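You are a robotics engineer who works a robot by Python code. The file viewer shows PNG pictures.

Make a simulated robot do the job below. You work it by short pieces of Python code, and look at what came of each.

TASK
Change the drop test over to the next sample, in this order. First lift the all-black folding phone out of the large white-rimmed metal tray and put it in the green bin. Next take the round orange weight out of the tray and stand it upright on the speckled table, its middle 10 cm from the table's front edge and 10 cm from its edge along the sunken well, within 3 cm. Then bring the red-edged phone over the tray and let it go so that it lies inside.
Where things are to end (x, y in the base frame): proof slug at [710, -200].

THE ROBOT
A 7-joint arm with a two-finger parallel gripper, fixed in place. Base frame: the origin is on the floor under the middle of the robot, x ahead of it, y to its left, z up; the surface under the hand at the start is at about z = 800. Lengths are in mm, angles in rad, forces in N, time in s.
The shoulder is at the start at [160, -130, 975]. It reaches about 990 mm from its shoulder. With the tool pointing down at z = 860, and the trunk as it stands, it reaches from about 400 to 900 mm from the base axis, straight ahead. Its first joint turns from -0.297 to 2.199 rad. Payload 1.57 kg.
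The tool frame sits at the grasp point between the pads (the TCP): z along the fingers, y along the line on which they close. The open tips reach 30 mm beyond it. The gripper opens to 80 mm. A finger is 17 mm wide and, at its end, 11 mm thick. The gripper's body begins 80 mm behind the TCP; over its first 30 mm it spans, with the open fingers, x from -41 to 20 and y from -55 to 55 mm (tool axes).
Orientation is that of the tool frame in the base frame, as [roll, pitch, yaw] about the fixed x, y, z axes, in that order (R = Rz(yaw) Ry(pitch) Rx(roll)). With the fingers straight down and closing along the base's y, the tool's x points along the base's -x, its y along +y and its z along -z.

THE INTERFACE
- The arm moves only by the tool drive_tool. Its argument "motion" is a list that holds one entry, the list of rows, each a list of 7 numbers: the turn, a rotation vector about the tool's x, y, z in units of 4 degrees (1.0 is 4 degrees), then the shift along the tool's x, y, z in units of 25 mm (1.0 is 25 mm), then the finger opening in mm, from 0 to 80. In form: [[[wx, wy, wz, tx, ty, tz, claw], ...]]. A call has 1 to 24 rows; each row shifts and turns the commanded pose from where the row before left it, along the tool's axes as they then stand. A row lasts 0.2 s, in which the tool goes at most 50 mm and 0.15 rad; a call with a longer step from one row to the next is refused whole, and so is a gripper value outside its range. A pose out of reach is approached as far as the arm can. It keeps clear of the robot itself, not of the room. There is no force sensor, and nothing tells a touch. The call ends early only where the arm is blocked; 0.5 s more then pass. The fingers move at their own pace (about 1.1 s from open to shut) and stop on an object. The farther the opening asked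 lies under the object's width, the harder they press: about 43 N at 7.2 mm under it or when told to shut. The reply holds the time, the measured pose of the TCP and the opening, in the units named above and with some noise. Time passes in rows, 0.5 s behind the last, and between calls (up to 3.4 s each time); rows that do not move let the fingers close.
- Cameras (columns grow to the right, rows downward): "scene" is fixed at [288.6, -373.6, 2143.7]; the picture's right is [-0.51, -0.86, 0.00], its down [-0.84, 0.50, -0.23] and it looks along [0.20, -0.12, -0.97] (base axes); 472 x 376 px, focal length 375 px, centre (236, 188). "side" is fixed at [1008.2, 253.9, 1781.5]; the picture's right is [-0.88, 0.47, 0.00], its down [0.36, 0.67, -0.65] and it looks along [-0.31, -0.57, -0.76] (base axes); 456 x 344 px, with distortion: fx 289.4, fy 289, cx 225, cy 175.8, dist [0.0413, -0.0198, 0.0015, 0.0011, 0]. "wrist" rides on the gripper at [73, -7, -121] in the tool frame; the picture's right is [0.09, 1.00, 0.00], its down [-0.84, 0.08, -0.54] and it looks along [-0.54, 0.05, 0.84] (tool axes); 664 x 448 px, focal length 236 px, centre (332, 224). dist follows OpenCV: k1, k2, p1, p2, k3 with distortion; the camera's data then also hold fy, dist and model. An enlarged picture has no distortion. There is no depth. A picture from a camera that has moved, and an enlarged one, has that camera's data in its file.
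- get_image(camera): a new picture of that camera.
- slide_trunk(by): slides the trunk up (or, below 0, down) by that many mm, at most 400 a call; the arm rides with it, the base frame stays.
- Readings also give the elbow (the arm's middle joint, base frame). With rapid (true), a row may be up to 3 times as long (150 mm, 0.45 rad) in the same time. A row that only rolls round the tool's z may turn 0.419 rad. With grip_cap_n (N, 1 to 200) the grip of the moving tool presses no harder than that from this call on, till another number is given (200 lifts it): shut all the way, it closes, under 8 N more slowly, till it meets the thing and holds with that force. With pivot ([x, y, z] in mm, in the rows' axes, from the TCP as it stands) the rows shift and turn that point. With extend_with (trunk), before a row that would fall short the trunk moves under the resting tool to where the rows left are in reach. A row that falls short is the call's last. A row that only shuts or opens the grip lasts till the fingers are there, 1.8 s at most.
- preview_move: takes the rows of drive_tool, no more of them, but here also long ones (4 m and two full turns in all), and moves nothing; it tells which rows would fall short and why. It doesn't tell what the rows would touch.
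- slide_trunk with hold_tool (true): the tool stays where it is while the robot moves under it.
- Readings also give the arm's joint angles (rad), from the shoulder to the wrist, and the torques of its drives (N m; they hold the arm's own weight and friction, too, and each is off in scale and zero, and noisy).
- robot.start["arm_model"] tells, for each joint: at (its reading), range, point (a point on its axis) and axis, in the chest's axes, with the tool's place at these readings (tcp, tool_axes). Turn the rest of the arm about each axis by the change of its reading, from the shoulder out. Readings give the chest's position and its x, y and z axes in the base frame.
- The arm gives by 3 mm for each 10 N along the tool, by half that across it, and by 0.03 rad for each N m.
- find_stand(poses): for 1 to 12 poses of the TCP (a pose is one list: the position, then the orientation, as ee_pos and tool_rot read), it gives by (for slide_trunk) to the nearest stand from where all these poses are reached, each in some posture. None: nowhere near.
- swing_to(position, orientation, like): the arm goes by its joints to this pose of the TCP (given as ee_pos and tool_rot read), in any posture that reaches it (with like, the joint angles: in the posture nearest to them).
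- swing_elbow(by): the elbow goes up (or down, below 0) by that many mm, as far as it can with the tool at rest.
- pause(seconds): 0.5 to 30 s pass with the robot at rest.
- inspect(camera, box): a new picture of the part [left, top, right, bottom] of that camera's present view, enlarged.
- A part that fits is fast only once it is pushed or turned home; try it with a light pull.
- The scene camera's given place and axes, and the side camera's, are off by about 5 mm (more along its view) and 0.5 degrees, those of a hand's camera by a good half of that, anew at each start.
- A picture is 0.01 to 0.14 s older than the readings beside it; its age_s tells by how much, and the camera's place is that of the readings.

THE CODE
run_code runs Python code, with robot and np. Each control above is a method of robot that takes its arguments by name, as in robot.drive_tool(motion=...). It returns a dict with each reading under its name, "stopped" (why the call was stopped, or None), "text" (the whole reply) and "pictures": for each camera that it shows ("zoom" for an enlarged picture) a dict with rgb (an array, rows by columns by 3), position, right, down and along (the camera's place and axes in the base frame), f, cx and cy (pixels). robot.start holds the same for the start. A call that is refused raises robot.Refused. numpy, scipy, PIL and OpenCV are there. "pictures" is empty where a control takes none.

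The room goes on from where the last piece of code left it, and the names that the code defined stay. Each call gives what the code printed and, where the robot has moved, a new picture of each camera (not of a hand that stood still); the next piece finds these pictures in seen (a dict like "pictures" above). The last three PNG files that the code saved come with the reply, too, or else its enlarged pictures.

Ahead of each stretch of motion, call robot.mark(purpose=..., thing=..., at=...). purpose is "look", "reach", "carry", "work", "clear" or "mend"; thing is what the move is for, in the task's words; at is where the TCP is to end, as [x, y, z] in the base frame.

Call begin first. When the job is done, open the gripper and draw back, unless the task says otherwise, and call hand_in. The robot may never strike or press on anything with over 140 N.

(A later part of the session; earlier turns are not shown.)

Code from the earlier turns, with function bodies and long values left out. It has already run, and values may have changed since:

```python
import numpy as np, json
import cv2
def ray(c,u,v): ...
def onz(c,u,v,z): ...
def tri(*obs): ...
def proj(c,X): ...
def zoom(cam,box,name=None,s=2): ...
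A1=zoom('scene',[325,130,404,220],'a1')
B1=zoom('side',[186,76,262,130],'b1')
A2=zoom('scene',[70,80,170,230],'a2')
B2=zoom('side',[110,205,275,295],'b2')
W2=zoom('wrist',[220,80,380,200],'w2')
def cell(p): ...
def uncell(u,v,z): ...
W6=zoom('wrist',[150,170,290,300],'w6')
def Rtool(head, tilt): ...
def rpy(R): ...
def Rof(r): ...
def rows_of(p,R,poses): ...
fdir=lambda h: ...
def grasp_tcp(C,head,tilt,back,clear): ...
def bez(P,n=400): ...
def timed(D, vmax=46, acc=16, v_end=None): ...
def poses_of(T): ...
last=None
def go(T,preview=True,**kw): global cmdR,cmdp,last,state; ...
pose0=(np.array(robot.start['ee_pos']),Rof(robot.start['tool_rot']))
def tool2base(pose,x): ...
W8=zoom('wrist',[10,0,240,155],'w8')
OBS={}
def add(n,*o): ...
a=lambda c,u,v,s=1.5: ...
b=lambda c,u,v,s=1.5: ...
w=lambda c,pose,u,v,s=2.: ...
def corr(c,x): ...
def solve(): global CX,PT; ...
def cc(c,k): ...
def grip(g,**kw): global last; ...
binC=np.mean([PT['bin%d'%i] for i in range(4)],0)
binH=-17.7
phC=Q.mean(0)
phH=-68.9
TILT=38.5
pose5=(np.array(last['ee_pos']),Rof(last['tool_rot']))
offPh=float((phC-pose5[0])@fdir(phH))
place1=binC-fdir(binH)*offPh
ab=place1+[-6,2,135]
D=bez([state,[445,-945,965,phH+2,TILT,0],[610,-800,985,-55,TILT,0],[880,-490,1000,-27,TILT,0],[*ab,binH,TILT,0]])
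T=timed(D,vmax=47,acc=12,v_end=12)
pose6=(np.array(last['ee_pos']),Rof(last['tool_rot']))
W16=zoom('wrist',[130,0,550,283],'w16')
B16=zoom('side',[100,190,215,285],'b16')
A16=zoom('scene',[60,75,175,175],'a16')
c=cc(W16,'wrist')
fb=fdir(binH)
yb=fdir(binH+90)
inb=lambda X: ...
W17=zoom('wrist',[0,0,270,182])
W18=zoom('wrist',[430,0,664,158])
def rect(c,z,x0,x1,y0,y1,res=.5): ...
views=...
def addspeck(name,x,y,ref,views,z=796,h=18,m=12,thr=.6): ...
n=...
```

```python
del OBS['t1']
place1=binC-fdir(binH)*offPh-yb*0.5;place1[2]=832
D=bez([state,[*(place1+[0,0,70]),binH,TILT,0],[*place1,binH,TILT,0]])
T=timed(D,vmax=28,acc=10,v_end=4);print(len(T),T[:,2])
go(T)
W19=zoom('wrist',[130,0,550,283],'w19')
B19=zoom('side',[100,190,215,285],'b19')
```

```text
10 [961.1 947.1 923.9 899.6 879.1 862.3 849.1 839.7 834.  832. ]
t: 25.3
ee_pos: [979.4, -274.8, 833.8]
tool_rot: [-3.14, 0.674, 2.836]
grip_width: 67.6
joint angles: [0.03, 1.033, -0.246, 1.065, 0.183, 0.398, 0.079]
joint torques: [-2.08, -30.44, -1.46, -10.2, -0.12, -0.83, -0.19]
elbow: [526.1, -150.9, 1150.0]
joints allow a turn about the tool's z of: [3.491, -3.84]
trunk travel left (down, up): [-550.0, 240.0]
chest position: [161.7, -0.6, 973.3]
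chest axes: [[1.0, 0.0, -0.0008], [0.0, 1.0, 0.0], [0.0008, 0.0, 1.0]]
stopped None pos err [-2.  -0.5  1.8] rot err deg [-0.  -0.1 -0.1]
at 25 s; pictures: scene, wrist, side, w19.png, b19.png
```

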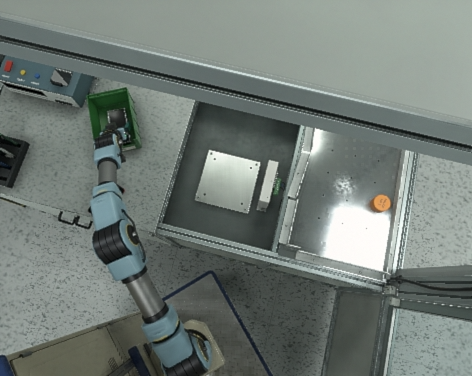

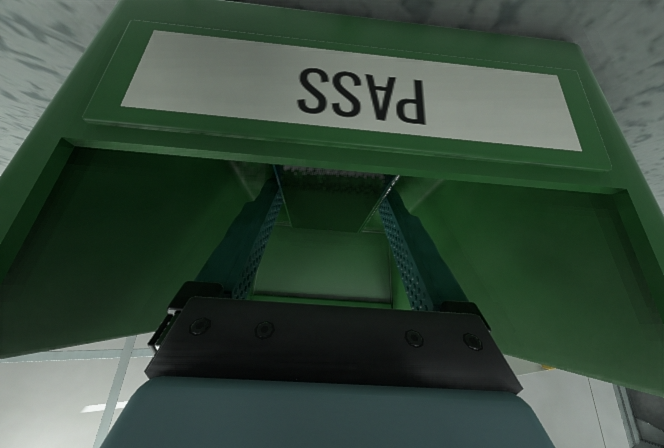

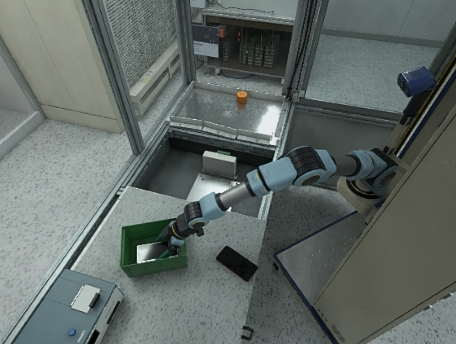

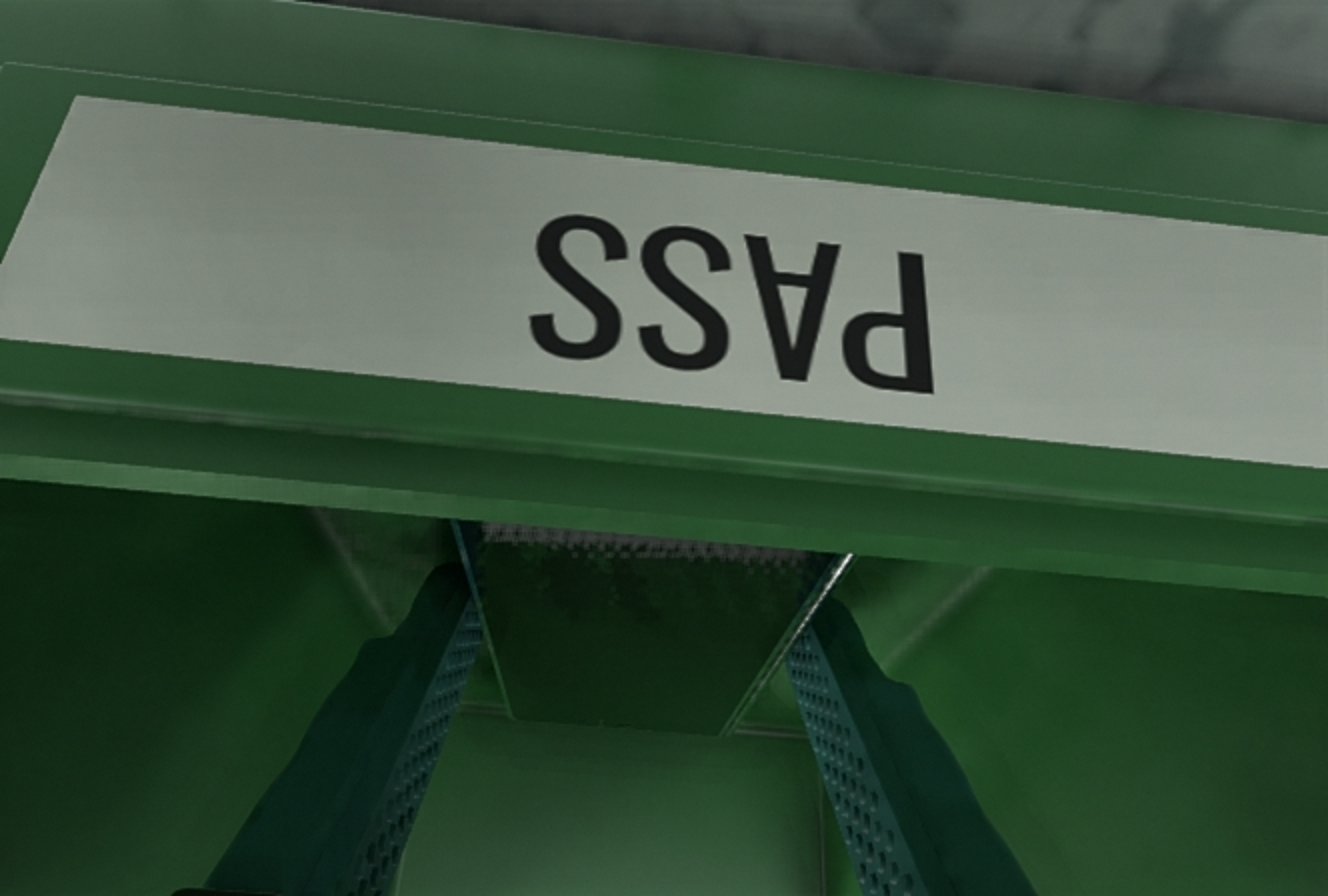

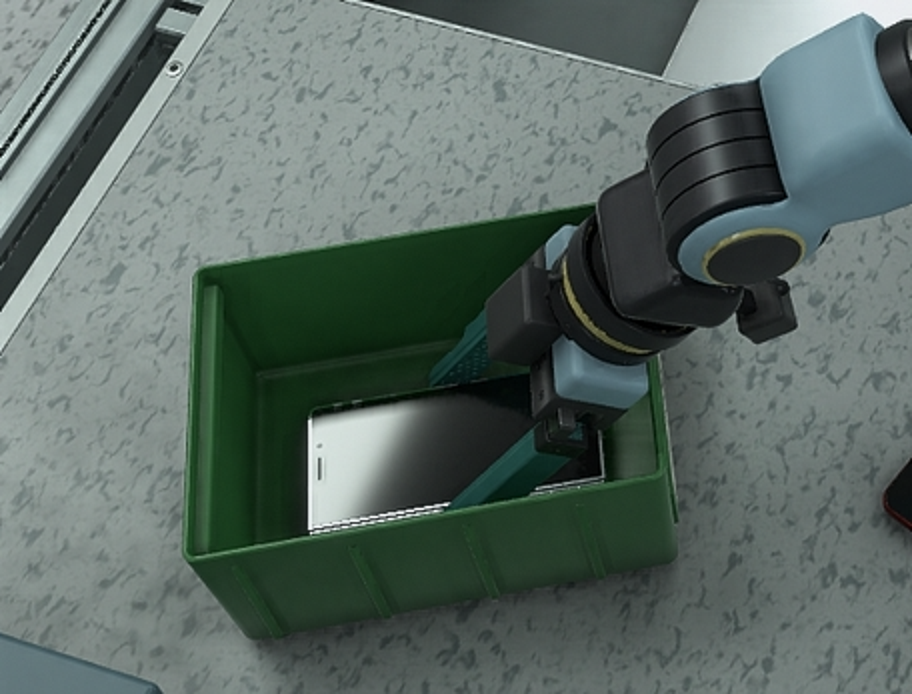

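```python
robot.mark(purpose='clear',thing='all-black folding phone',at=(place1+[-15,0,125]).tolist())
s1=state+[0,0,-2,0,0,0];s2=s1.copy();s2[5]=79
D=bez([s2,s2+[0,0,75,0,0,0],s2+[-15,0,127,0,0,0]])
T=np.vstack([s1,s1,s2,s2,s2,timed(D,vmax=35,acc=10,v_end=14)]);print(len(T))
go(T)
A20=zoom('scene',[60,75,175,175],'a20')
B20=zoom('side',[100,190,215,285],'b20')
# the weight's top circle
def circ(P):
    P=np.array(P);A=np.c_[2*P[:,:2],np.ones(len(P))];s=np.linalg.lstsq(A,(P[:,:2]**2).sum(1),rcond=None)[0];return s[:2],2*np.sqrt(s[2]+s[:2]@s[:2])
c=cc(W8,'wrist')
print(circ([onz(c,*p,832.3) for p in [(135,170),(210,125),(400,165),(600,290),(720,430),(745,530),(680,574),(500,545),(300,410),(180,270)]]))
c=cc(A1,'scene')
print(circ([onz(c,*p,831) for p in [(617,540),(690,612),(622,680),(549,608),(668,558),(672,660)]]))
print(tri((cc(A1,'scene'),620,609),(cc(B1,'side'),671,241)))
print([cell(onz(cc(A1,'scene'),*p,787)) for p in [(785,165),(694,750)]])
```

```text
12
t: 28.5
ee_pos: [964.3, -274.9, 958.4]
tool_rot: [3.14, 0.671, 2.833]
grip_width: 78.4
joint angles: [0.026, 0.86, -0.26, 1.049, 0.155, 0.585, 0.079]
joint torques: [-0.68, -27.41, -0.68, -10.83, -0.24, -0.91, -0.18]
elbow: [487.4, -150.5, 1210.0]
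joints allow a turn about the tool's z of: [3.316, -3.665]
trunk travel left (down, up): [-550.0, 240.0]
chest position: [161.6, -0.5, 973.2]
chest axes: [[1.0, 0.0, -0.0007], [0.0, 1.0, -0.0001], [0.0007, 0.0001, 1.0]]
stopped None pos err [-2.1 -0.6  1.4] rot err deg [-0.1  0.1 -0. ]
(array([ 244.1, -962. ]), np.float64(56.371315366580845))
(array([ 242.7, -962.7]), np.float64(61.14703054431605))
(array([ 242.6, -962.9,  830.5]), [0.2, 0.2])
[array([1089.2, -563.9,  787. ]), array([ 810.7, -565.8,  787. ])]
at 28 s; pictures: scene, wrist, side, a20.png, b20.png
```

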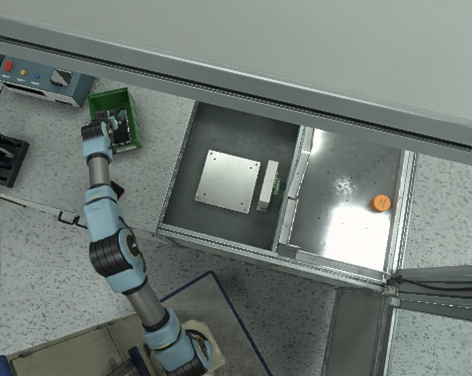

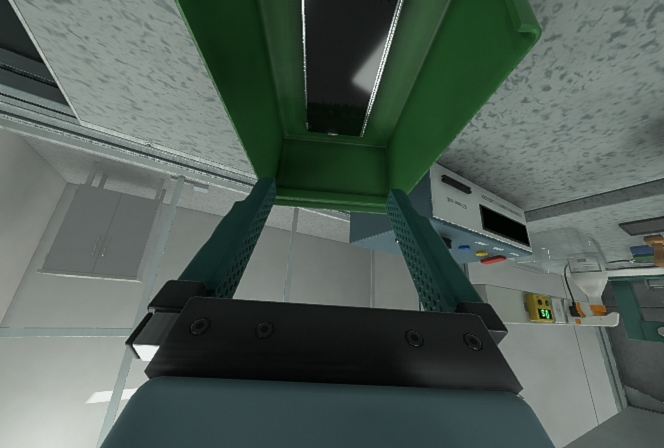

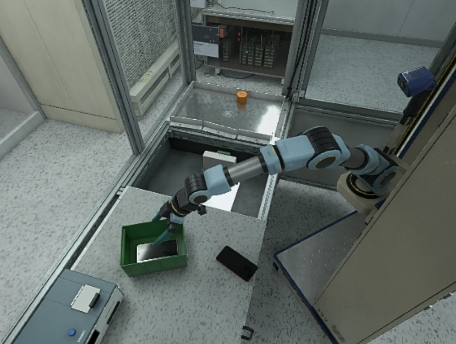

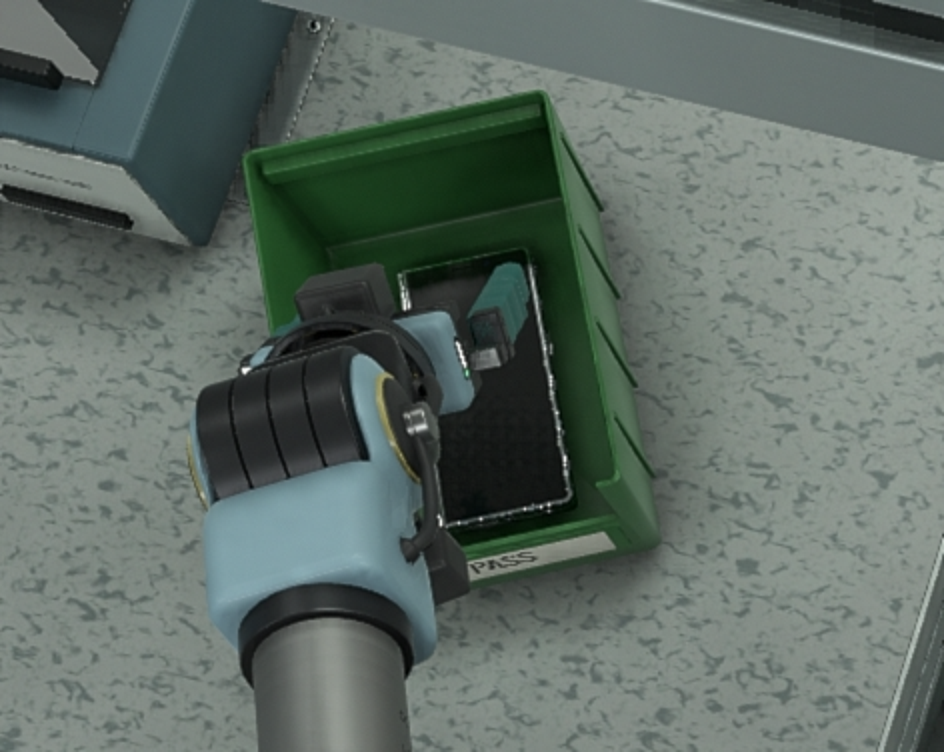

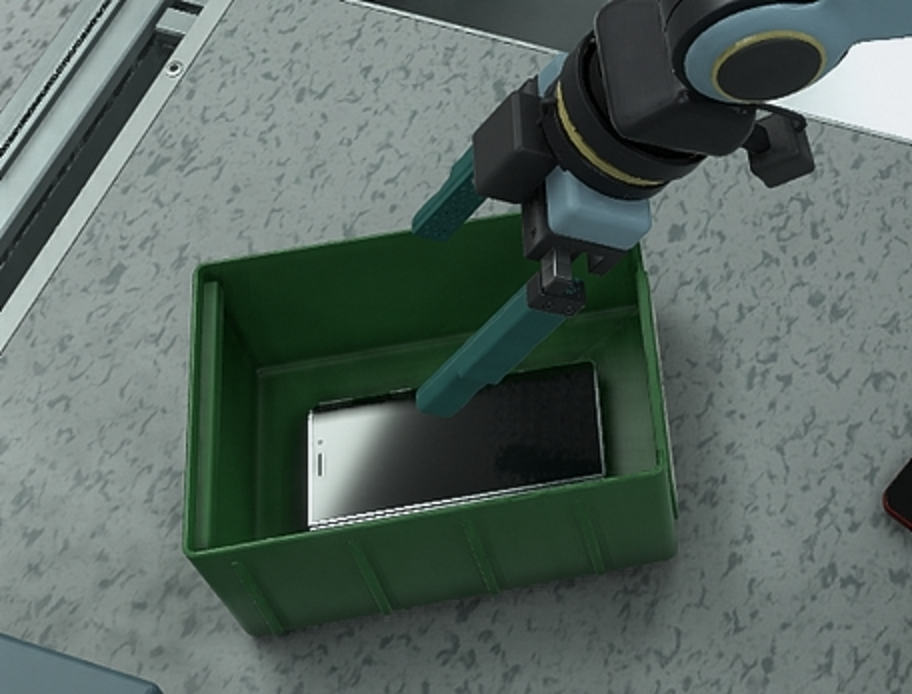

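```python
wC=np.array([243.2,-962.5,789.5]);wH=-101.;wT=26.
S=Rtool(wH,wT)
g2=wC+[0,0,25]-S[:,2]*15;print(g2,np.linalg.norm(g2-S[:,2]*225-[161,-131,975]))
pre=g2-S[:,2]*75+[0,0,30];print(pre)
robot.mark(purpose='reach',thing='round orange weight',at=g2.tolist())
D=bez([state,[740,-470,1000,-40,34,80],[400,-790,1000,-90,27,80],[*pre,wH,wT,80]]);D[:,5]=80
T=timed(D,vmax=48.5,acc=16);print(len(T))
go(T)
pose7=(np.array(last['ee_pos']),Rof(last['tool_rot']))
W21=zoom('wrist',[180,20,480,222],'w21')
B21=zoom('side',[205,55,290,125],'b21')
```

```text
[ 244.5 -956.   828. ] 737.4404486947052
[ 250.7 -923.8  925.4]
23
t: 34.1
ee_pos: [251.4, -924.2, 925.5]
tool_rot: [3.137, 0.453, 1.385]
grip_width: 78.4
joint angles: [1.185, 0.998, -0.586, 0.881, 0.433, 0.922, 0.147]
joint torques: [-0.88, -28.94, -3.57, -8.72, -0.19, -0.66, -0.08]
elbow: [275.0, -466.7, 1166.4]
joints allow a turn about the tool's z of: [2.967, -3.491]
trunk travel left (down, up): [-550.0, 240.0]
chest position: [160.0, -1.0, 972.9]
chest axes: [[1.0, -0.0001, -0.0003], [0.0001, 1.0, 0.0007], [0.0003, -0.0007, 1.0]]
stopped None pos err [ 0.7 -0.4  0.1] rot err deg [-0.4  0.  -0.3]
at 34 s; pictures: scene, wrist, side, w21.png, b21.png
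```

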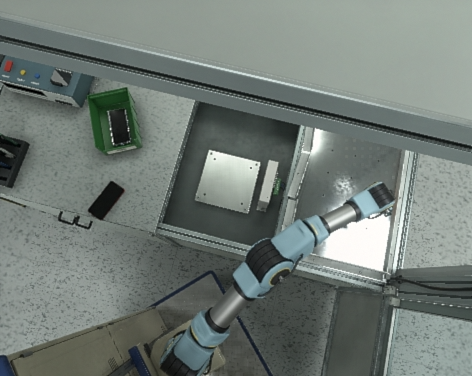

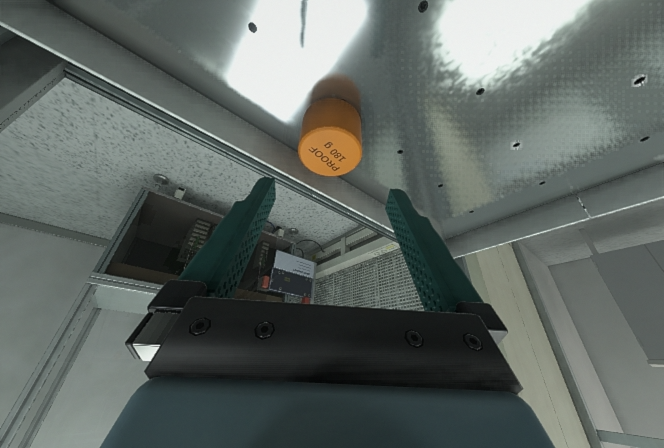

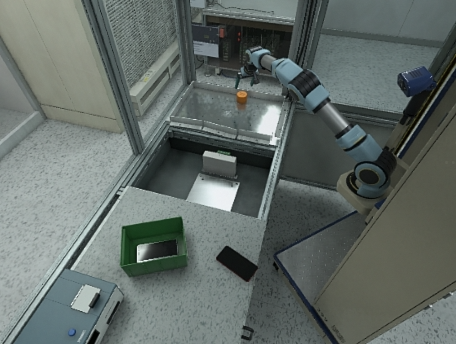

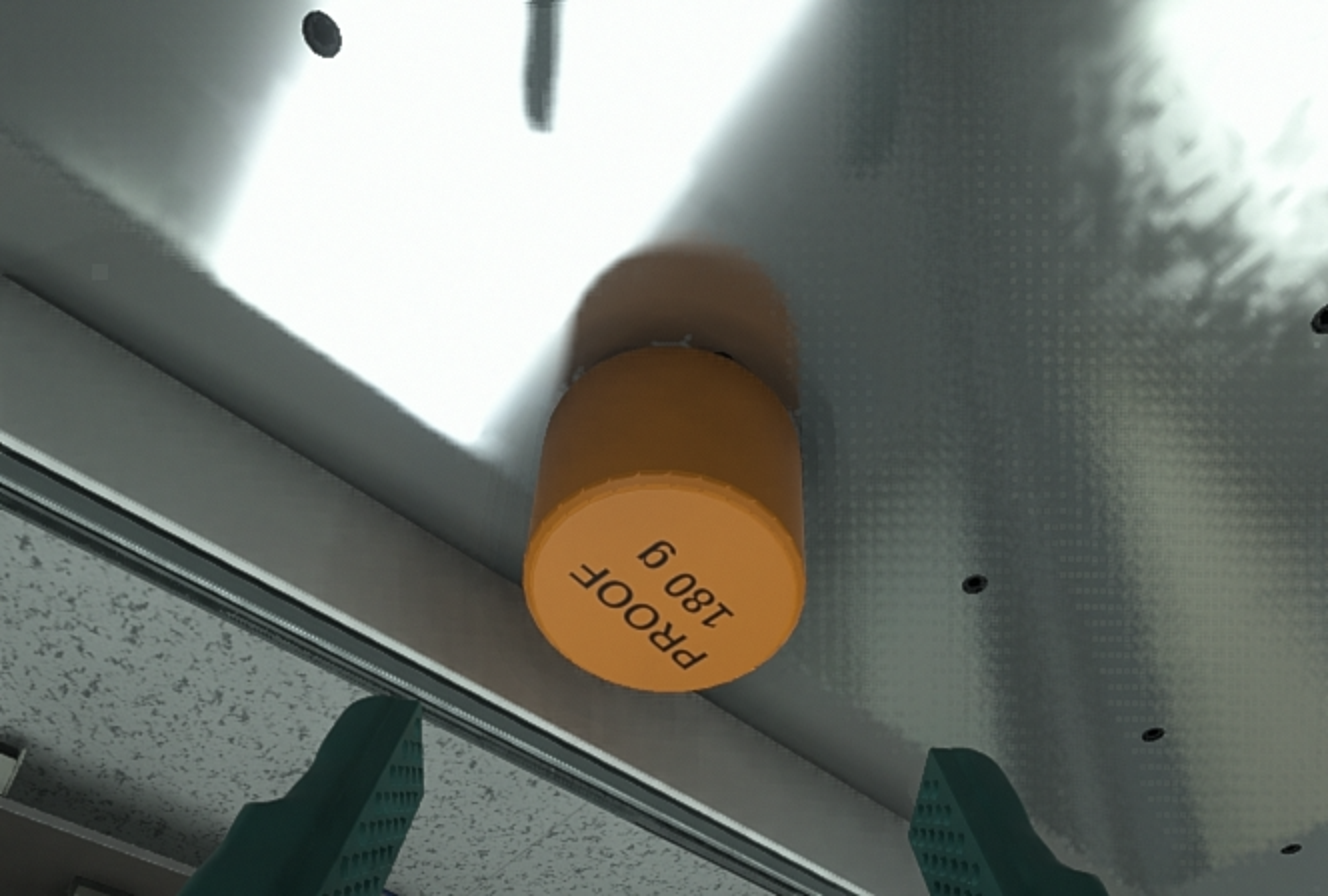

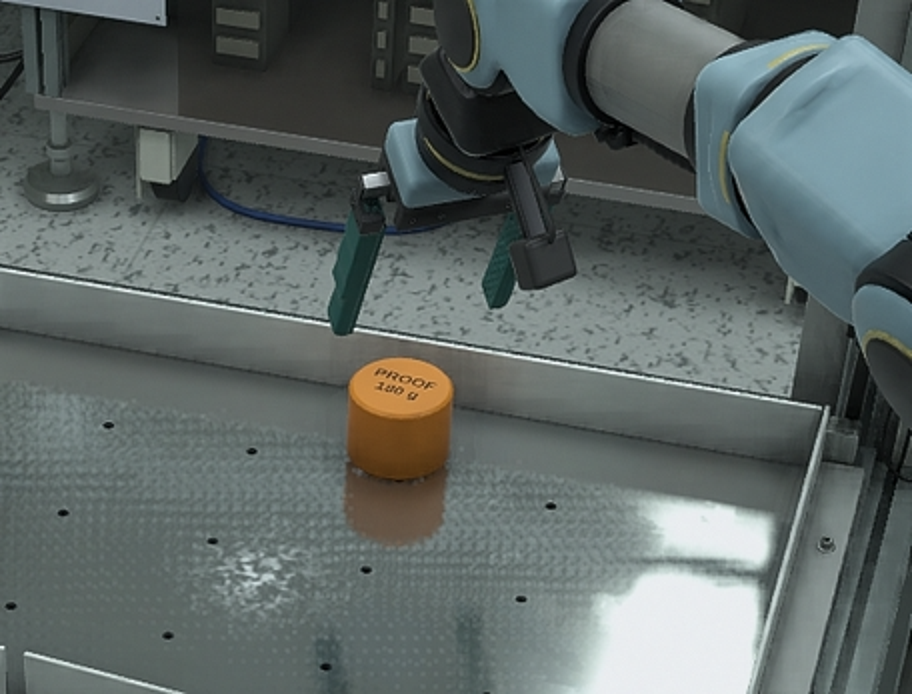

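```python
c=cc(W21,'wrist')
ctr,dia=circ([onz(c,*p,830) for p in [(524,585),(805,595),(665,692),(665,470),(570,505),(765,510),(570,660),(760,665)]]);print(ctr,dia)
print('base',circ([onz(c,*p,788) for p in [(546,420),(580,375),(665,346),(750,368),(797,425)]]))
print([cell(onz(c,*p,787)) for p in [(10,275),(500,570),(900,818)]], onz(c,974,584,787),PT['h7'])
assert np.linalg.norm(ctr-wC[:2])<4
wC[:2]=(ctr+wC[:2])/2
g2=wC+[0,0,25]-S[:,2]*15
D=bez([state,[*(g2-S[:,2]*35+[0,0,10]),wH,wT,80],[*g2,wH,wT,80]])
T=timed(D,vmax=28,acc=10,v_end=5);print(len(T))
go(T)
W22=zoom('wrist',[180,60,480,262],'w22')
B22=zoom('side',[205,55,290,125],'b22')
```

```text
[ 243.8 -963.3] 59.856776433069946
base (array([ 243.4, -964.6]), np.float64(62.82110101703885))
[array([ 722.4, -563.6,  787. ]), array([ 838.8, -562.7,  787. ]), array([1000.4, -564.1,  787. ])] [  318.7 -1003.2   787. ] [  317.9 -1003.2   786.9]
8
t: 36.0
ee_pos: [246.5, -958.4, 830.2]
tool_rot: [3.139, 0.453, 1.384]
grip_width: 78.4
joint angles: [1.257, 1.197, -0.548, 0.721, 0.45, 0.866, 0.175]
joint torques: [-1.44, -31.48, -2.62, -9.64, -0.19, -0.55, -0.1]
elbow: [259.9, -504.6, 1091.8]
joints allow a turn about the tool's z of: [2.967, -3.491]
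trunk travel left (down, up): [-550.0, 240.0]
chest position: [160.0, -1.1, 972.9]
chest axes: [[1.0, 0.0, -0.0003], [0.0, 1.0, 0.0008], [0.0003, -0.0008, 1.0]]
stopped None pos err [ 1.8 -2.   2.2] rot err deg [-0.3  0.  -0.3]
at 36 s; pictures: scene, wrist, side, w22.png, b22.png
```

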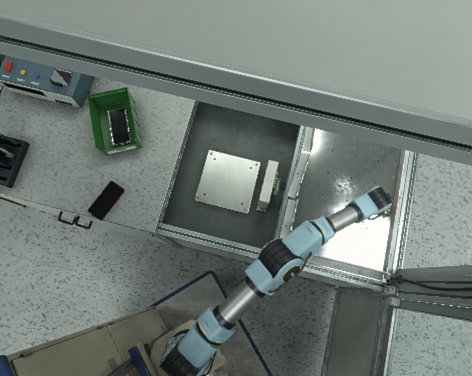

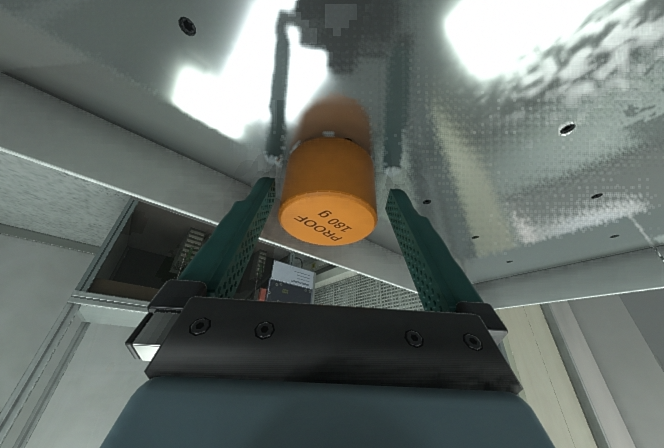

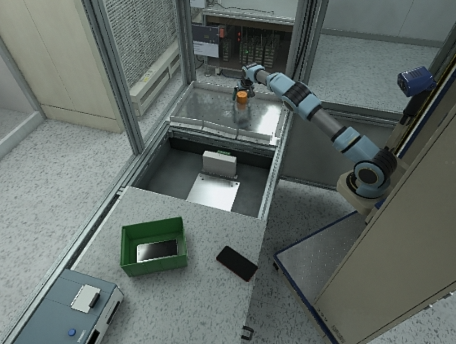

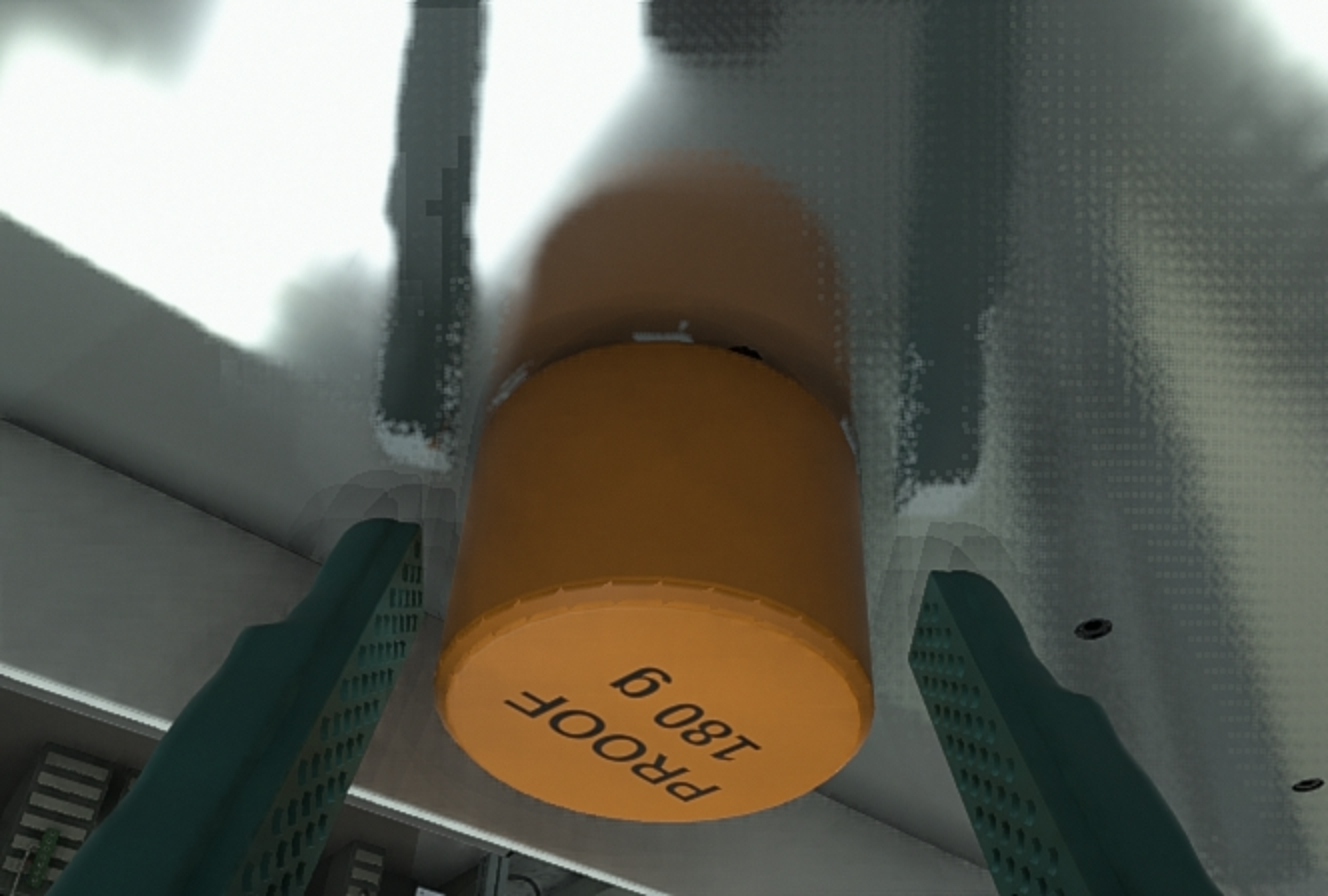

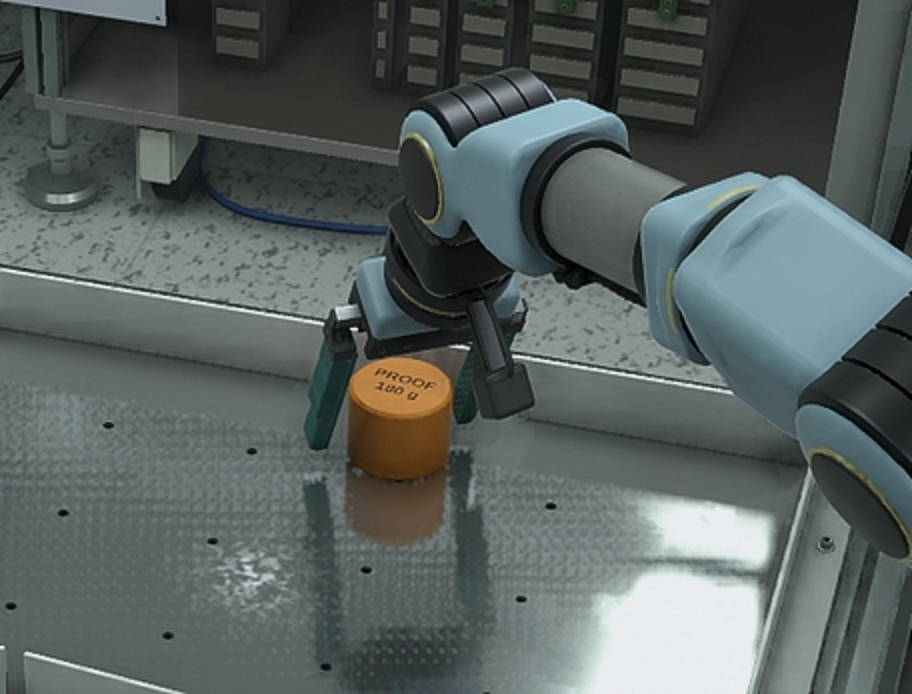

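```python
grip(0)
assert 55<last['grip_width']<63
pose8=(np.array(last['ee_pos']),Rof(last['tool_rot']))
Wg=robot.get_image(camera='wrist')['pictures']['wrist']
wplace=np.array([710,-200,0.])
robot.mark(purpose='carry',thing='round orange weight',at=[703,-199,841])
D=bez([state,state+[0,0,20,0,0,0],state+[3,5,42,0,0,0]])
T=timed(D,vmax=14,acc=4,v_end=7);print(len(T))
go(T)
```

```text
t: 37.6
ee_pos: [245.5, -956.3, 830.0]
tool_rot: [3.139, 0.454, 1.378]
grip_width: 58.6
joint angles: [1.253, 1.197, -0.552, 0.723, 0.449, 0.867, 0.183]
joint torques: [0.13, -29.6, -2.63, -9.07, -0.32, -0.64, -0.18]
elbow: [262.3, -501.9, 1088.7]
joints allow a turn about the tool's z of: [2.967, -3.491]
trunk travel left (down, up): [-550.0, 240.0]
chest position: [160.0, -1.0, 972.9]
chest axes: [[1.0, 0.0, -0.0003], [0.0, 1.0, 0.0007], [0.0003, -0.0007, 1.0]]
6
t: 39.2
ee_pos: [247.8, -951.5, 871.6]
tool_rot: [3.14, 0.453, 1.378]
grip_width: 58.6
joint angles: [1.246, 1.14, -0.559, 0.728, 0.433, 0.922, 0.185]
joint torques: [-0.91, -31.16, -3.06, -10.51, -0.26, -0.79, -0.1]
elbow: [262.3, -496.3, 1109.7]
joints allow a turn about the tool's z of: [2.967, -3.491]
trunk travel left (down, up): [-550.0, 240.0]
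chest position: [160.0, -1.1, 972.9]
chest axes: [[1.0, 0.0, -0.0003], [0.0, 1.0, 0.0008], [0.0003, -0.0008, 1.0]]
stopped None pos err [ 0.1 -0.1  1.6] rot err deg [-0.1  0.   0. ]
at 39 s; pictures: scene, wrist, side
```

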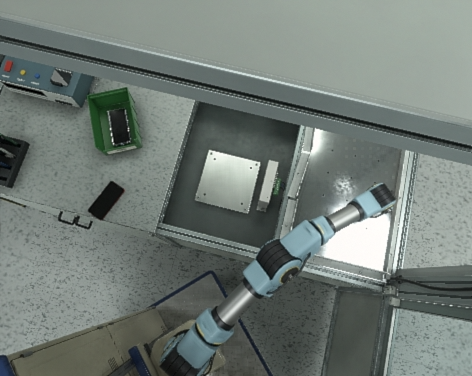

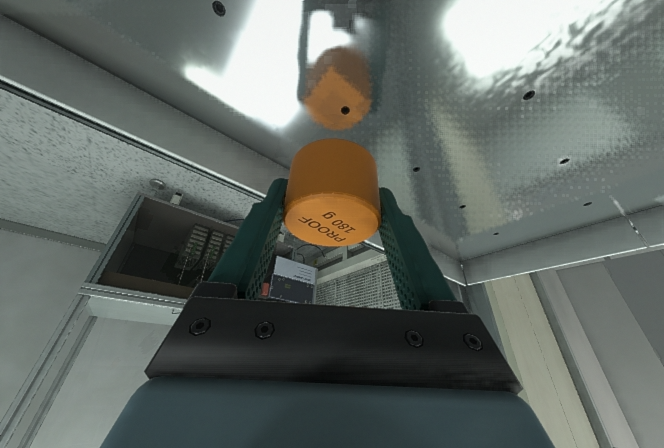

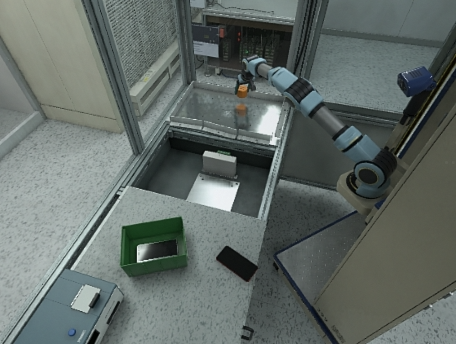

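```python
offW=float((wC-pose8[0])@fdir(wH));print(offW)
pH=-5.
place2=np.array([711,-203,840.5])-fdir(pH)*offW
robot.mark(purpose='carry',thing='round orange weight',at=place2.tolist())
D=bez([state,[275,-890,985,wH+6,wT,0],[520,-620,975,-55,wT,0],[690,-260,965,pH-6,wT,0],[*(place2+[0,0,32]),pH,wT,0]])
T=timed(D,vmax=48,acc=14,v_end=12);print(len(T));print(T[[2,4,6,8,-4,-3,-2,-1]])
go(T)
pose9=(np.array(last['ee_pos']),Rof(last['tool_rot']))
W23=zoom('wrist',[60,0,600,364],'w23')
B23=zoom('side',[195,195,285,290],'b23')
```

```text
6.85630896057773
23
[[ 273.2 -911.1  911.4  -96.2   26.     0. ]
 [ 325.4 -839.2  940.6  -86.7   26.     0. ]
 [ 380.3 -763.   954.6  -76.5   26.     0. ]
 [ 434.4 -685.1  960.9  -66.1   26.     0. ]
 [ 689.1 -243.   905.3   -9.6   26.     0. ]
 [ 698.8 -218.9  890.3   -6.8   26.     0. ]
 [ 703.1 -206.2  877.8   -5.4   26.     0. ]
 [ 704.2 -202.4  872.5   -5.    26.     0. ]]
t: 45.0
ee_pos: [703.2, -202.1, 872.5]
tool_rot: [-3.136, 0.453, 3.057]
grip_width: 58.6
joint angles: [0.099, 0.407, -0.049, 2.059, 0.169, 0.225, -0.209]
joint torques: [-0.09, -17.32, 0.94, -9.68, -0.1, -0.76, -0.08]
elbow: [352.7, -148.8, 1329.1]
joints allow a turn about the tool's z of: [3.84, -4.014]
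trunk travel left (down, up): [-550.0, 240.0]
chest position: [160.5, 0.3, 975.4]
chest axes: [[1.0, 0.0, -0.0006], [0.0, 1.0, -0.0001], [0.0006, 0.0001, 1.0]]
stopped None pos err [-1.   0.3  0. ] rot err deg [ 0.3  0.  -0.1]
at 45 s; pictures: scene, wrist, side, w23.png, b23.png
```

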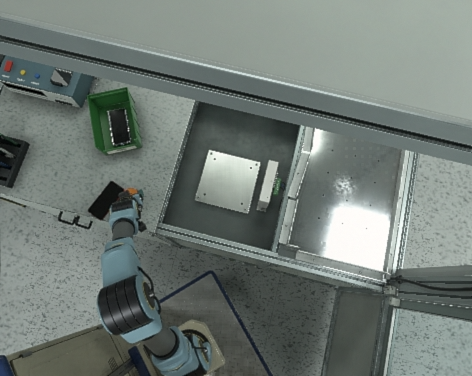

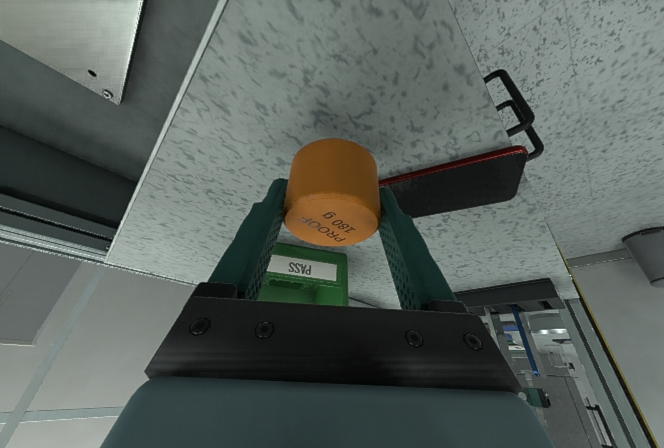

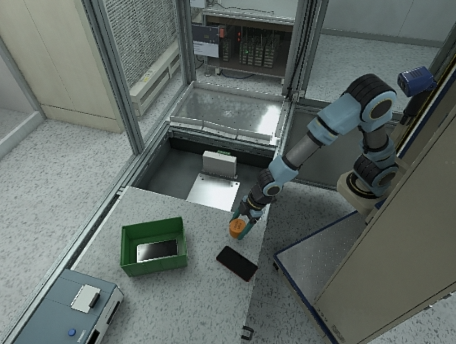

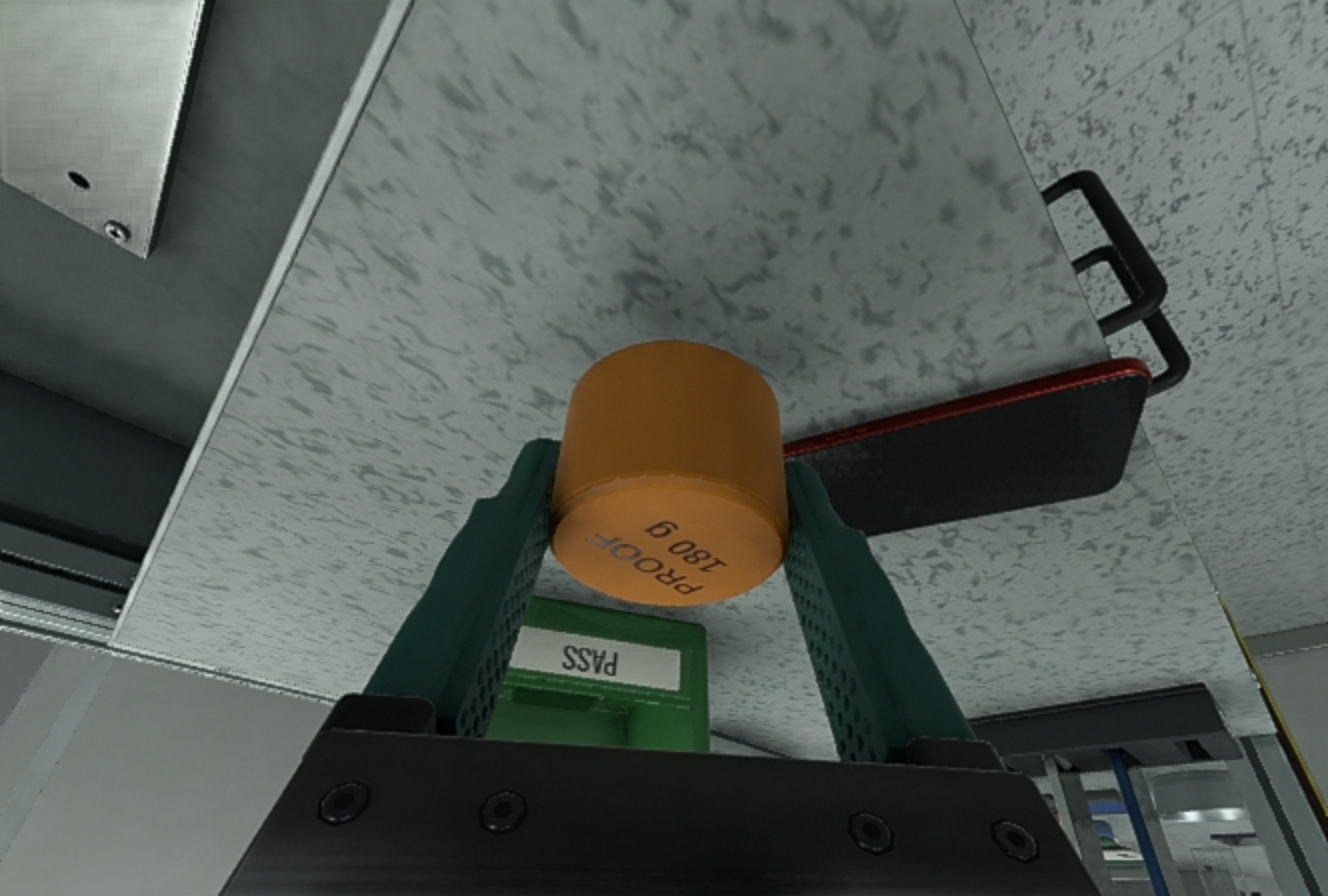

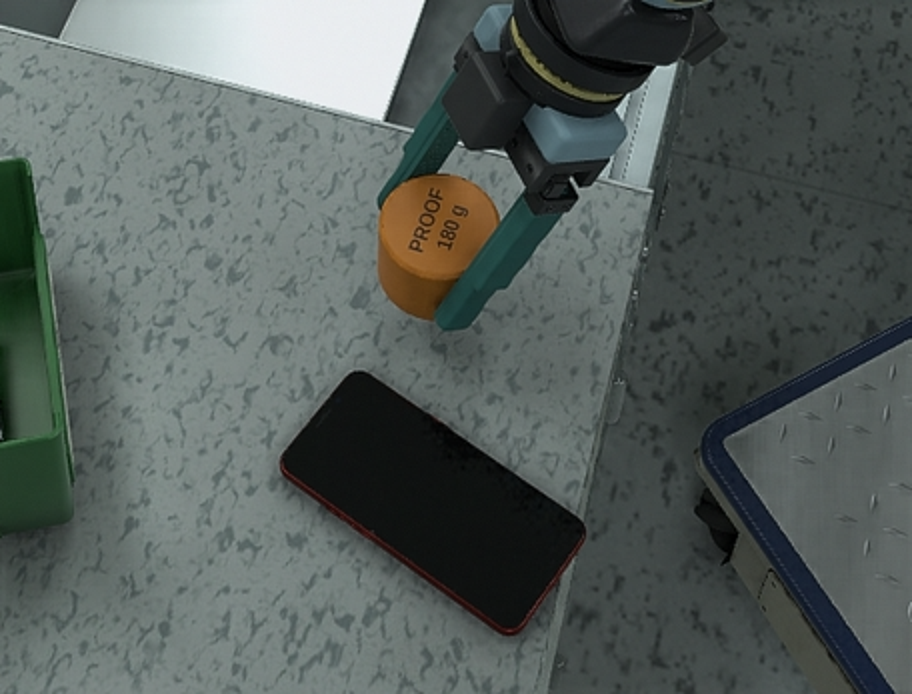

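```python
W24=zoom('wrist',[170,0,540,249],None)
W25=zoom('wrist',[370,120,560,248],'w25')
views=[('scene',A2,None),('wrist',W23,pose9),('wrist',W2,pose0)]
for x,y in [(670,-200),(660,-230),(680,-170),(690,-260),(730,-290),(650,-190),(780,-330)]:
    addspeck('t%d'%n,x,y,('side',B2,None),views,z=797,h=13,m=6,thr=.75);n+=1
import io,contextlib
with contextlib.redirect_stdout(io.StringIO()) as f: solve()
print('\n'.join(l for l in f.getvalue().split('\n') if l[:1] in 'tswr ' and l))
zt=np.mean([PT[k][2] for k in PT if k[0]=='t']);print('table z',zt,'tray',PT['h0'][2])
c=cc(W23,'wrist')
print('well edge',[cell(onz(c,*p,zt)) for p in [(414,0),(292,265),(200,452)]],[cell(onz(c,*p,zt)) for p in [(392,0),(272,280)]])
print('front edge',[cell(onz(c,*p,zt)) for p in [(955,0),(1045,205),(1100,335),(1200,560)]])
print('target',cell(np.array([711,-203,0.])),cell(np.array([710,-200,0.])))
```

```text
t18 670 -200 [('scene', 0.91, np.float64(0.0), np.float64(0.5)), ('wrist', 0.93, np.float64(1.0), np.float64(0.5))]
t19 660 -230 [('scene', 0.96, np.float64(0.0), np.float64(0.0)), ('wrist', 0.97, np.float64(1.0), np.float64(0.5))]
t20 680 -170 [('scene', 0.95, np.float64(0.0), np.float64(0.5)), ('wrist', 0.94, np.float64(1.0), np.float64(0.5))]
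t21 690 -260 [('scene', 0.96, np.float64(0.0), np.float64(0.0)), ('wrist', 0.96, np.float64(1.0), np.float64(0.5))]
t22 730 -290 [('scene', 0.94, np.float64(0.0), np.float64(0.0)), ('wrist', 0.94, np.float64(1.0), np.float64(0.0))]
t23 650 -190 [('scene', 0.96, np.float64(0.0), np.float64(0.5)), ('wrist', 0.94, np.float64(1.0), np.float64(0.5))]
t24 780 -330 [('scene', 0.96, np.float64(0.0), np.float64(0.0)), ('wrist', 0.97, np.float64(1.5), np.float64(0.0))]
scene [ 1.1 -0.2 -4.7] [0.08, 0.23, -0.14]
side [ 2.1 -0.5  0.6] [0.19, 0.11, -0.02]
wrist [ 0.2 -0.3  0.6] [0.01, 0.15, -0.29]
r0 [ 821.8 -160.1  804.6] [1.6 1.4 3.5]
r1 [ 761.  -188.3  803.5] [1.5 1.6 3.9]
r2 [702.5 -61.1 801.7] [1.3 1.2 3.7]
r3 [761.3 -33.7 805.8] [1.5 1.3 3.6]
wg [ 243.  -950.   832.4] [1.2 1.7 2. ]
wP [ 246.3 -978.9  832.3] [1.1 1.9 2.2]
t4 [ 999.5 -469.3  798.2] [1.2 1.3 1.7]
t5 [1020.  -130.1  797.1] [1.5 0.9 1.9]
t6 [1059.9 -140.3  796.7] [1.6 0.9 1.9]
t7 [ 980.  -120.1  797.1] [1.4 0.8 1.9]
t9 [ 820.2 -229.5  797.4] [1.  0.9 1.9]
t10 [ 850.1 -109.9  796.9] [1.1 0.7 2. ]
t11 [830.1 -69.9 796.9] [1.1 0.7 2. ]
t12 [ 740.3 -219.6  797.5] [0.9 0.9 2. ]
t13 [ 720.4 -159.9  797.1] [0.9 0.8 2. ]
t16 [ 700.3 -119.9  797.1] [0.8 0.7 2.1]
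t18 [ 670.7 -199.4  797.4] [0.9 0.6 1.5]
t19 [ 660.7 -229.5  797.3] [0.9 0.6 1.6]
t20 [ 680.7 -169.4  797.4] [0.9 0.6 1.4]
t21 [ 690.7 -259.5  797.2] [0.9 0.7 1.4]
t22 [ 730.7 -289.8  797.3] [1.  0.8 1.3]
t23 [ 650.7 -189.4  797.4] [0.8 0.6 1.6]
t24 [ 780.8 -329.7  797.5] [1.  0.9 1.3]
table z 797.2775600175981 tray 786.868912729674
well edge [array([624.9, 260.4, 797.3]), array([706.8, 260.8, 797.3]), array([829.7, 259.5, 797.3])] [array([628.1, 257.3, 797.3]), array([716.6, 258. , 797.3])]
front edge [array([548.8, 334.6, 797.3]), array([548.8, 387.6, 797.3]), array([549.2, 439.2, 797.3]), array([549.2, 612.3, 797.3])]
target [646.3 359.2   0. ] [643.5 360.6   0. ]
at 45 s; pictures: w25.png
```

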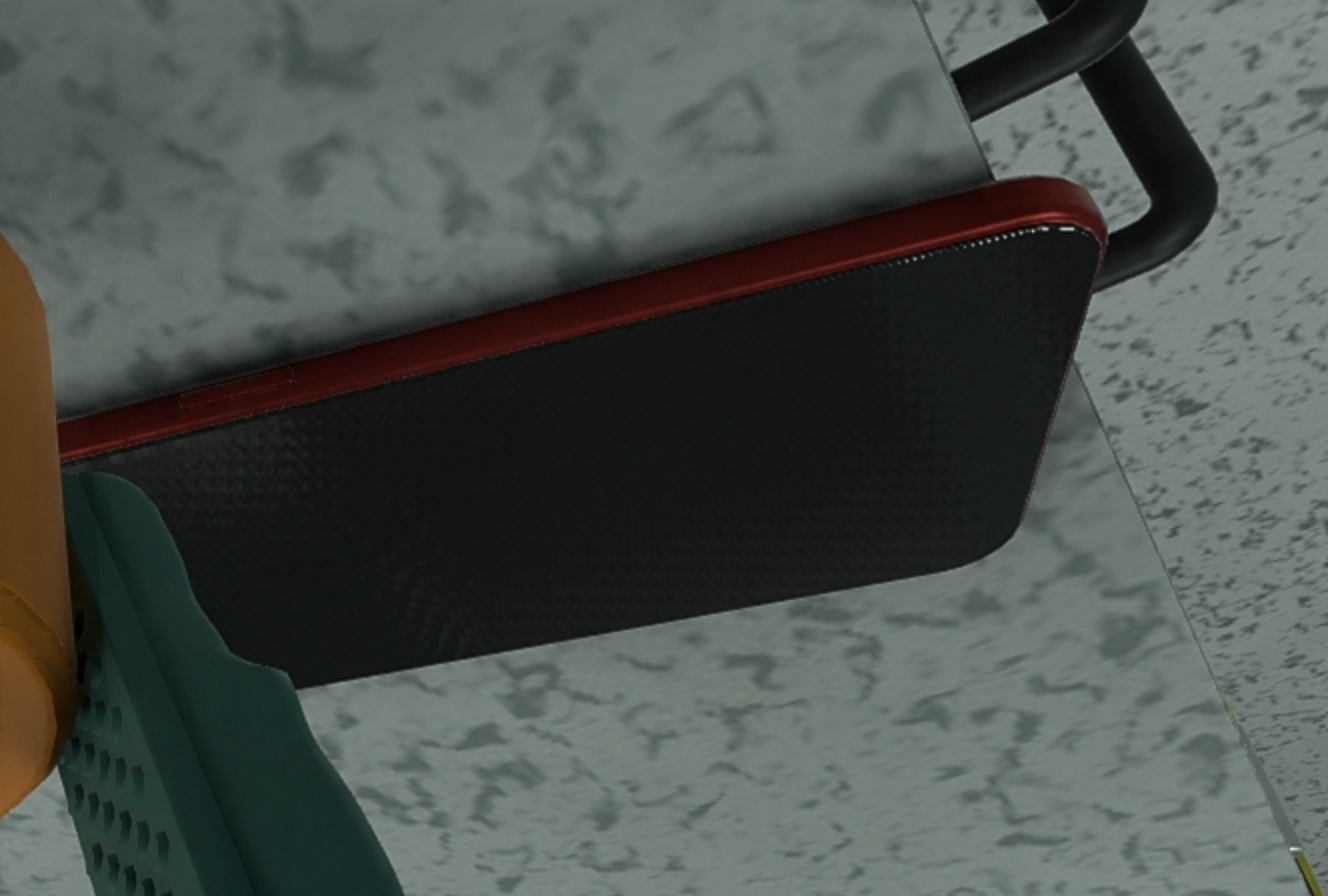

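```python
place2=np.array([712.5,-203,839.0])-fdir(pH)*offW
D=bez([state,[*(place2+[0,0,15]),pH,wT,0],[*place2,pH,wT,0]])
T=timed(D,vmax=14,acc=6,v_end=3);print(len(T))
go(T)
W26=zoom('wrist',[200,70,460,245],'w26')
```

```text
6
t: 46.5
ee_pos: [703.7, -202.2, 837.7]
tool_rot: [-3.136, 0.453, 3.057]
grip_width: 58.6
joint angles: [0.127, 0.471, -0.016, 2.075, 0.18, 0.143, -0.223]
joint torques: [-1.4, -19.36, 0.32, -7.69, -0.06, -0.63, -0.2]
elbow: [376.1, -157.9, 1315.9]
joints allow a turn about the tool's z of: [4.014, -4.014]
trunk travel left (down, up): [-550.0, 240.0]
chest position: [160.4, 0.3, 975.4]
chest axes: [[1.0, 0.0, -0.0006], [0.0, 1.0, -0.0001], [0.0006, 0.0001, 1.0]]
stopped None pos err [-2.   0.2 -1.3] rot err deg [ 0.3  0.  -0.1]
at 47 s; pictures: scene, wrist, side, w26.png
```

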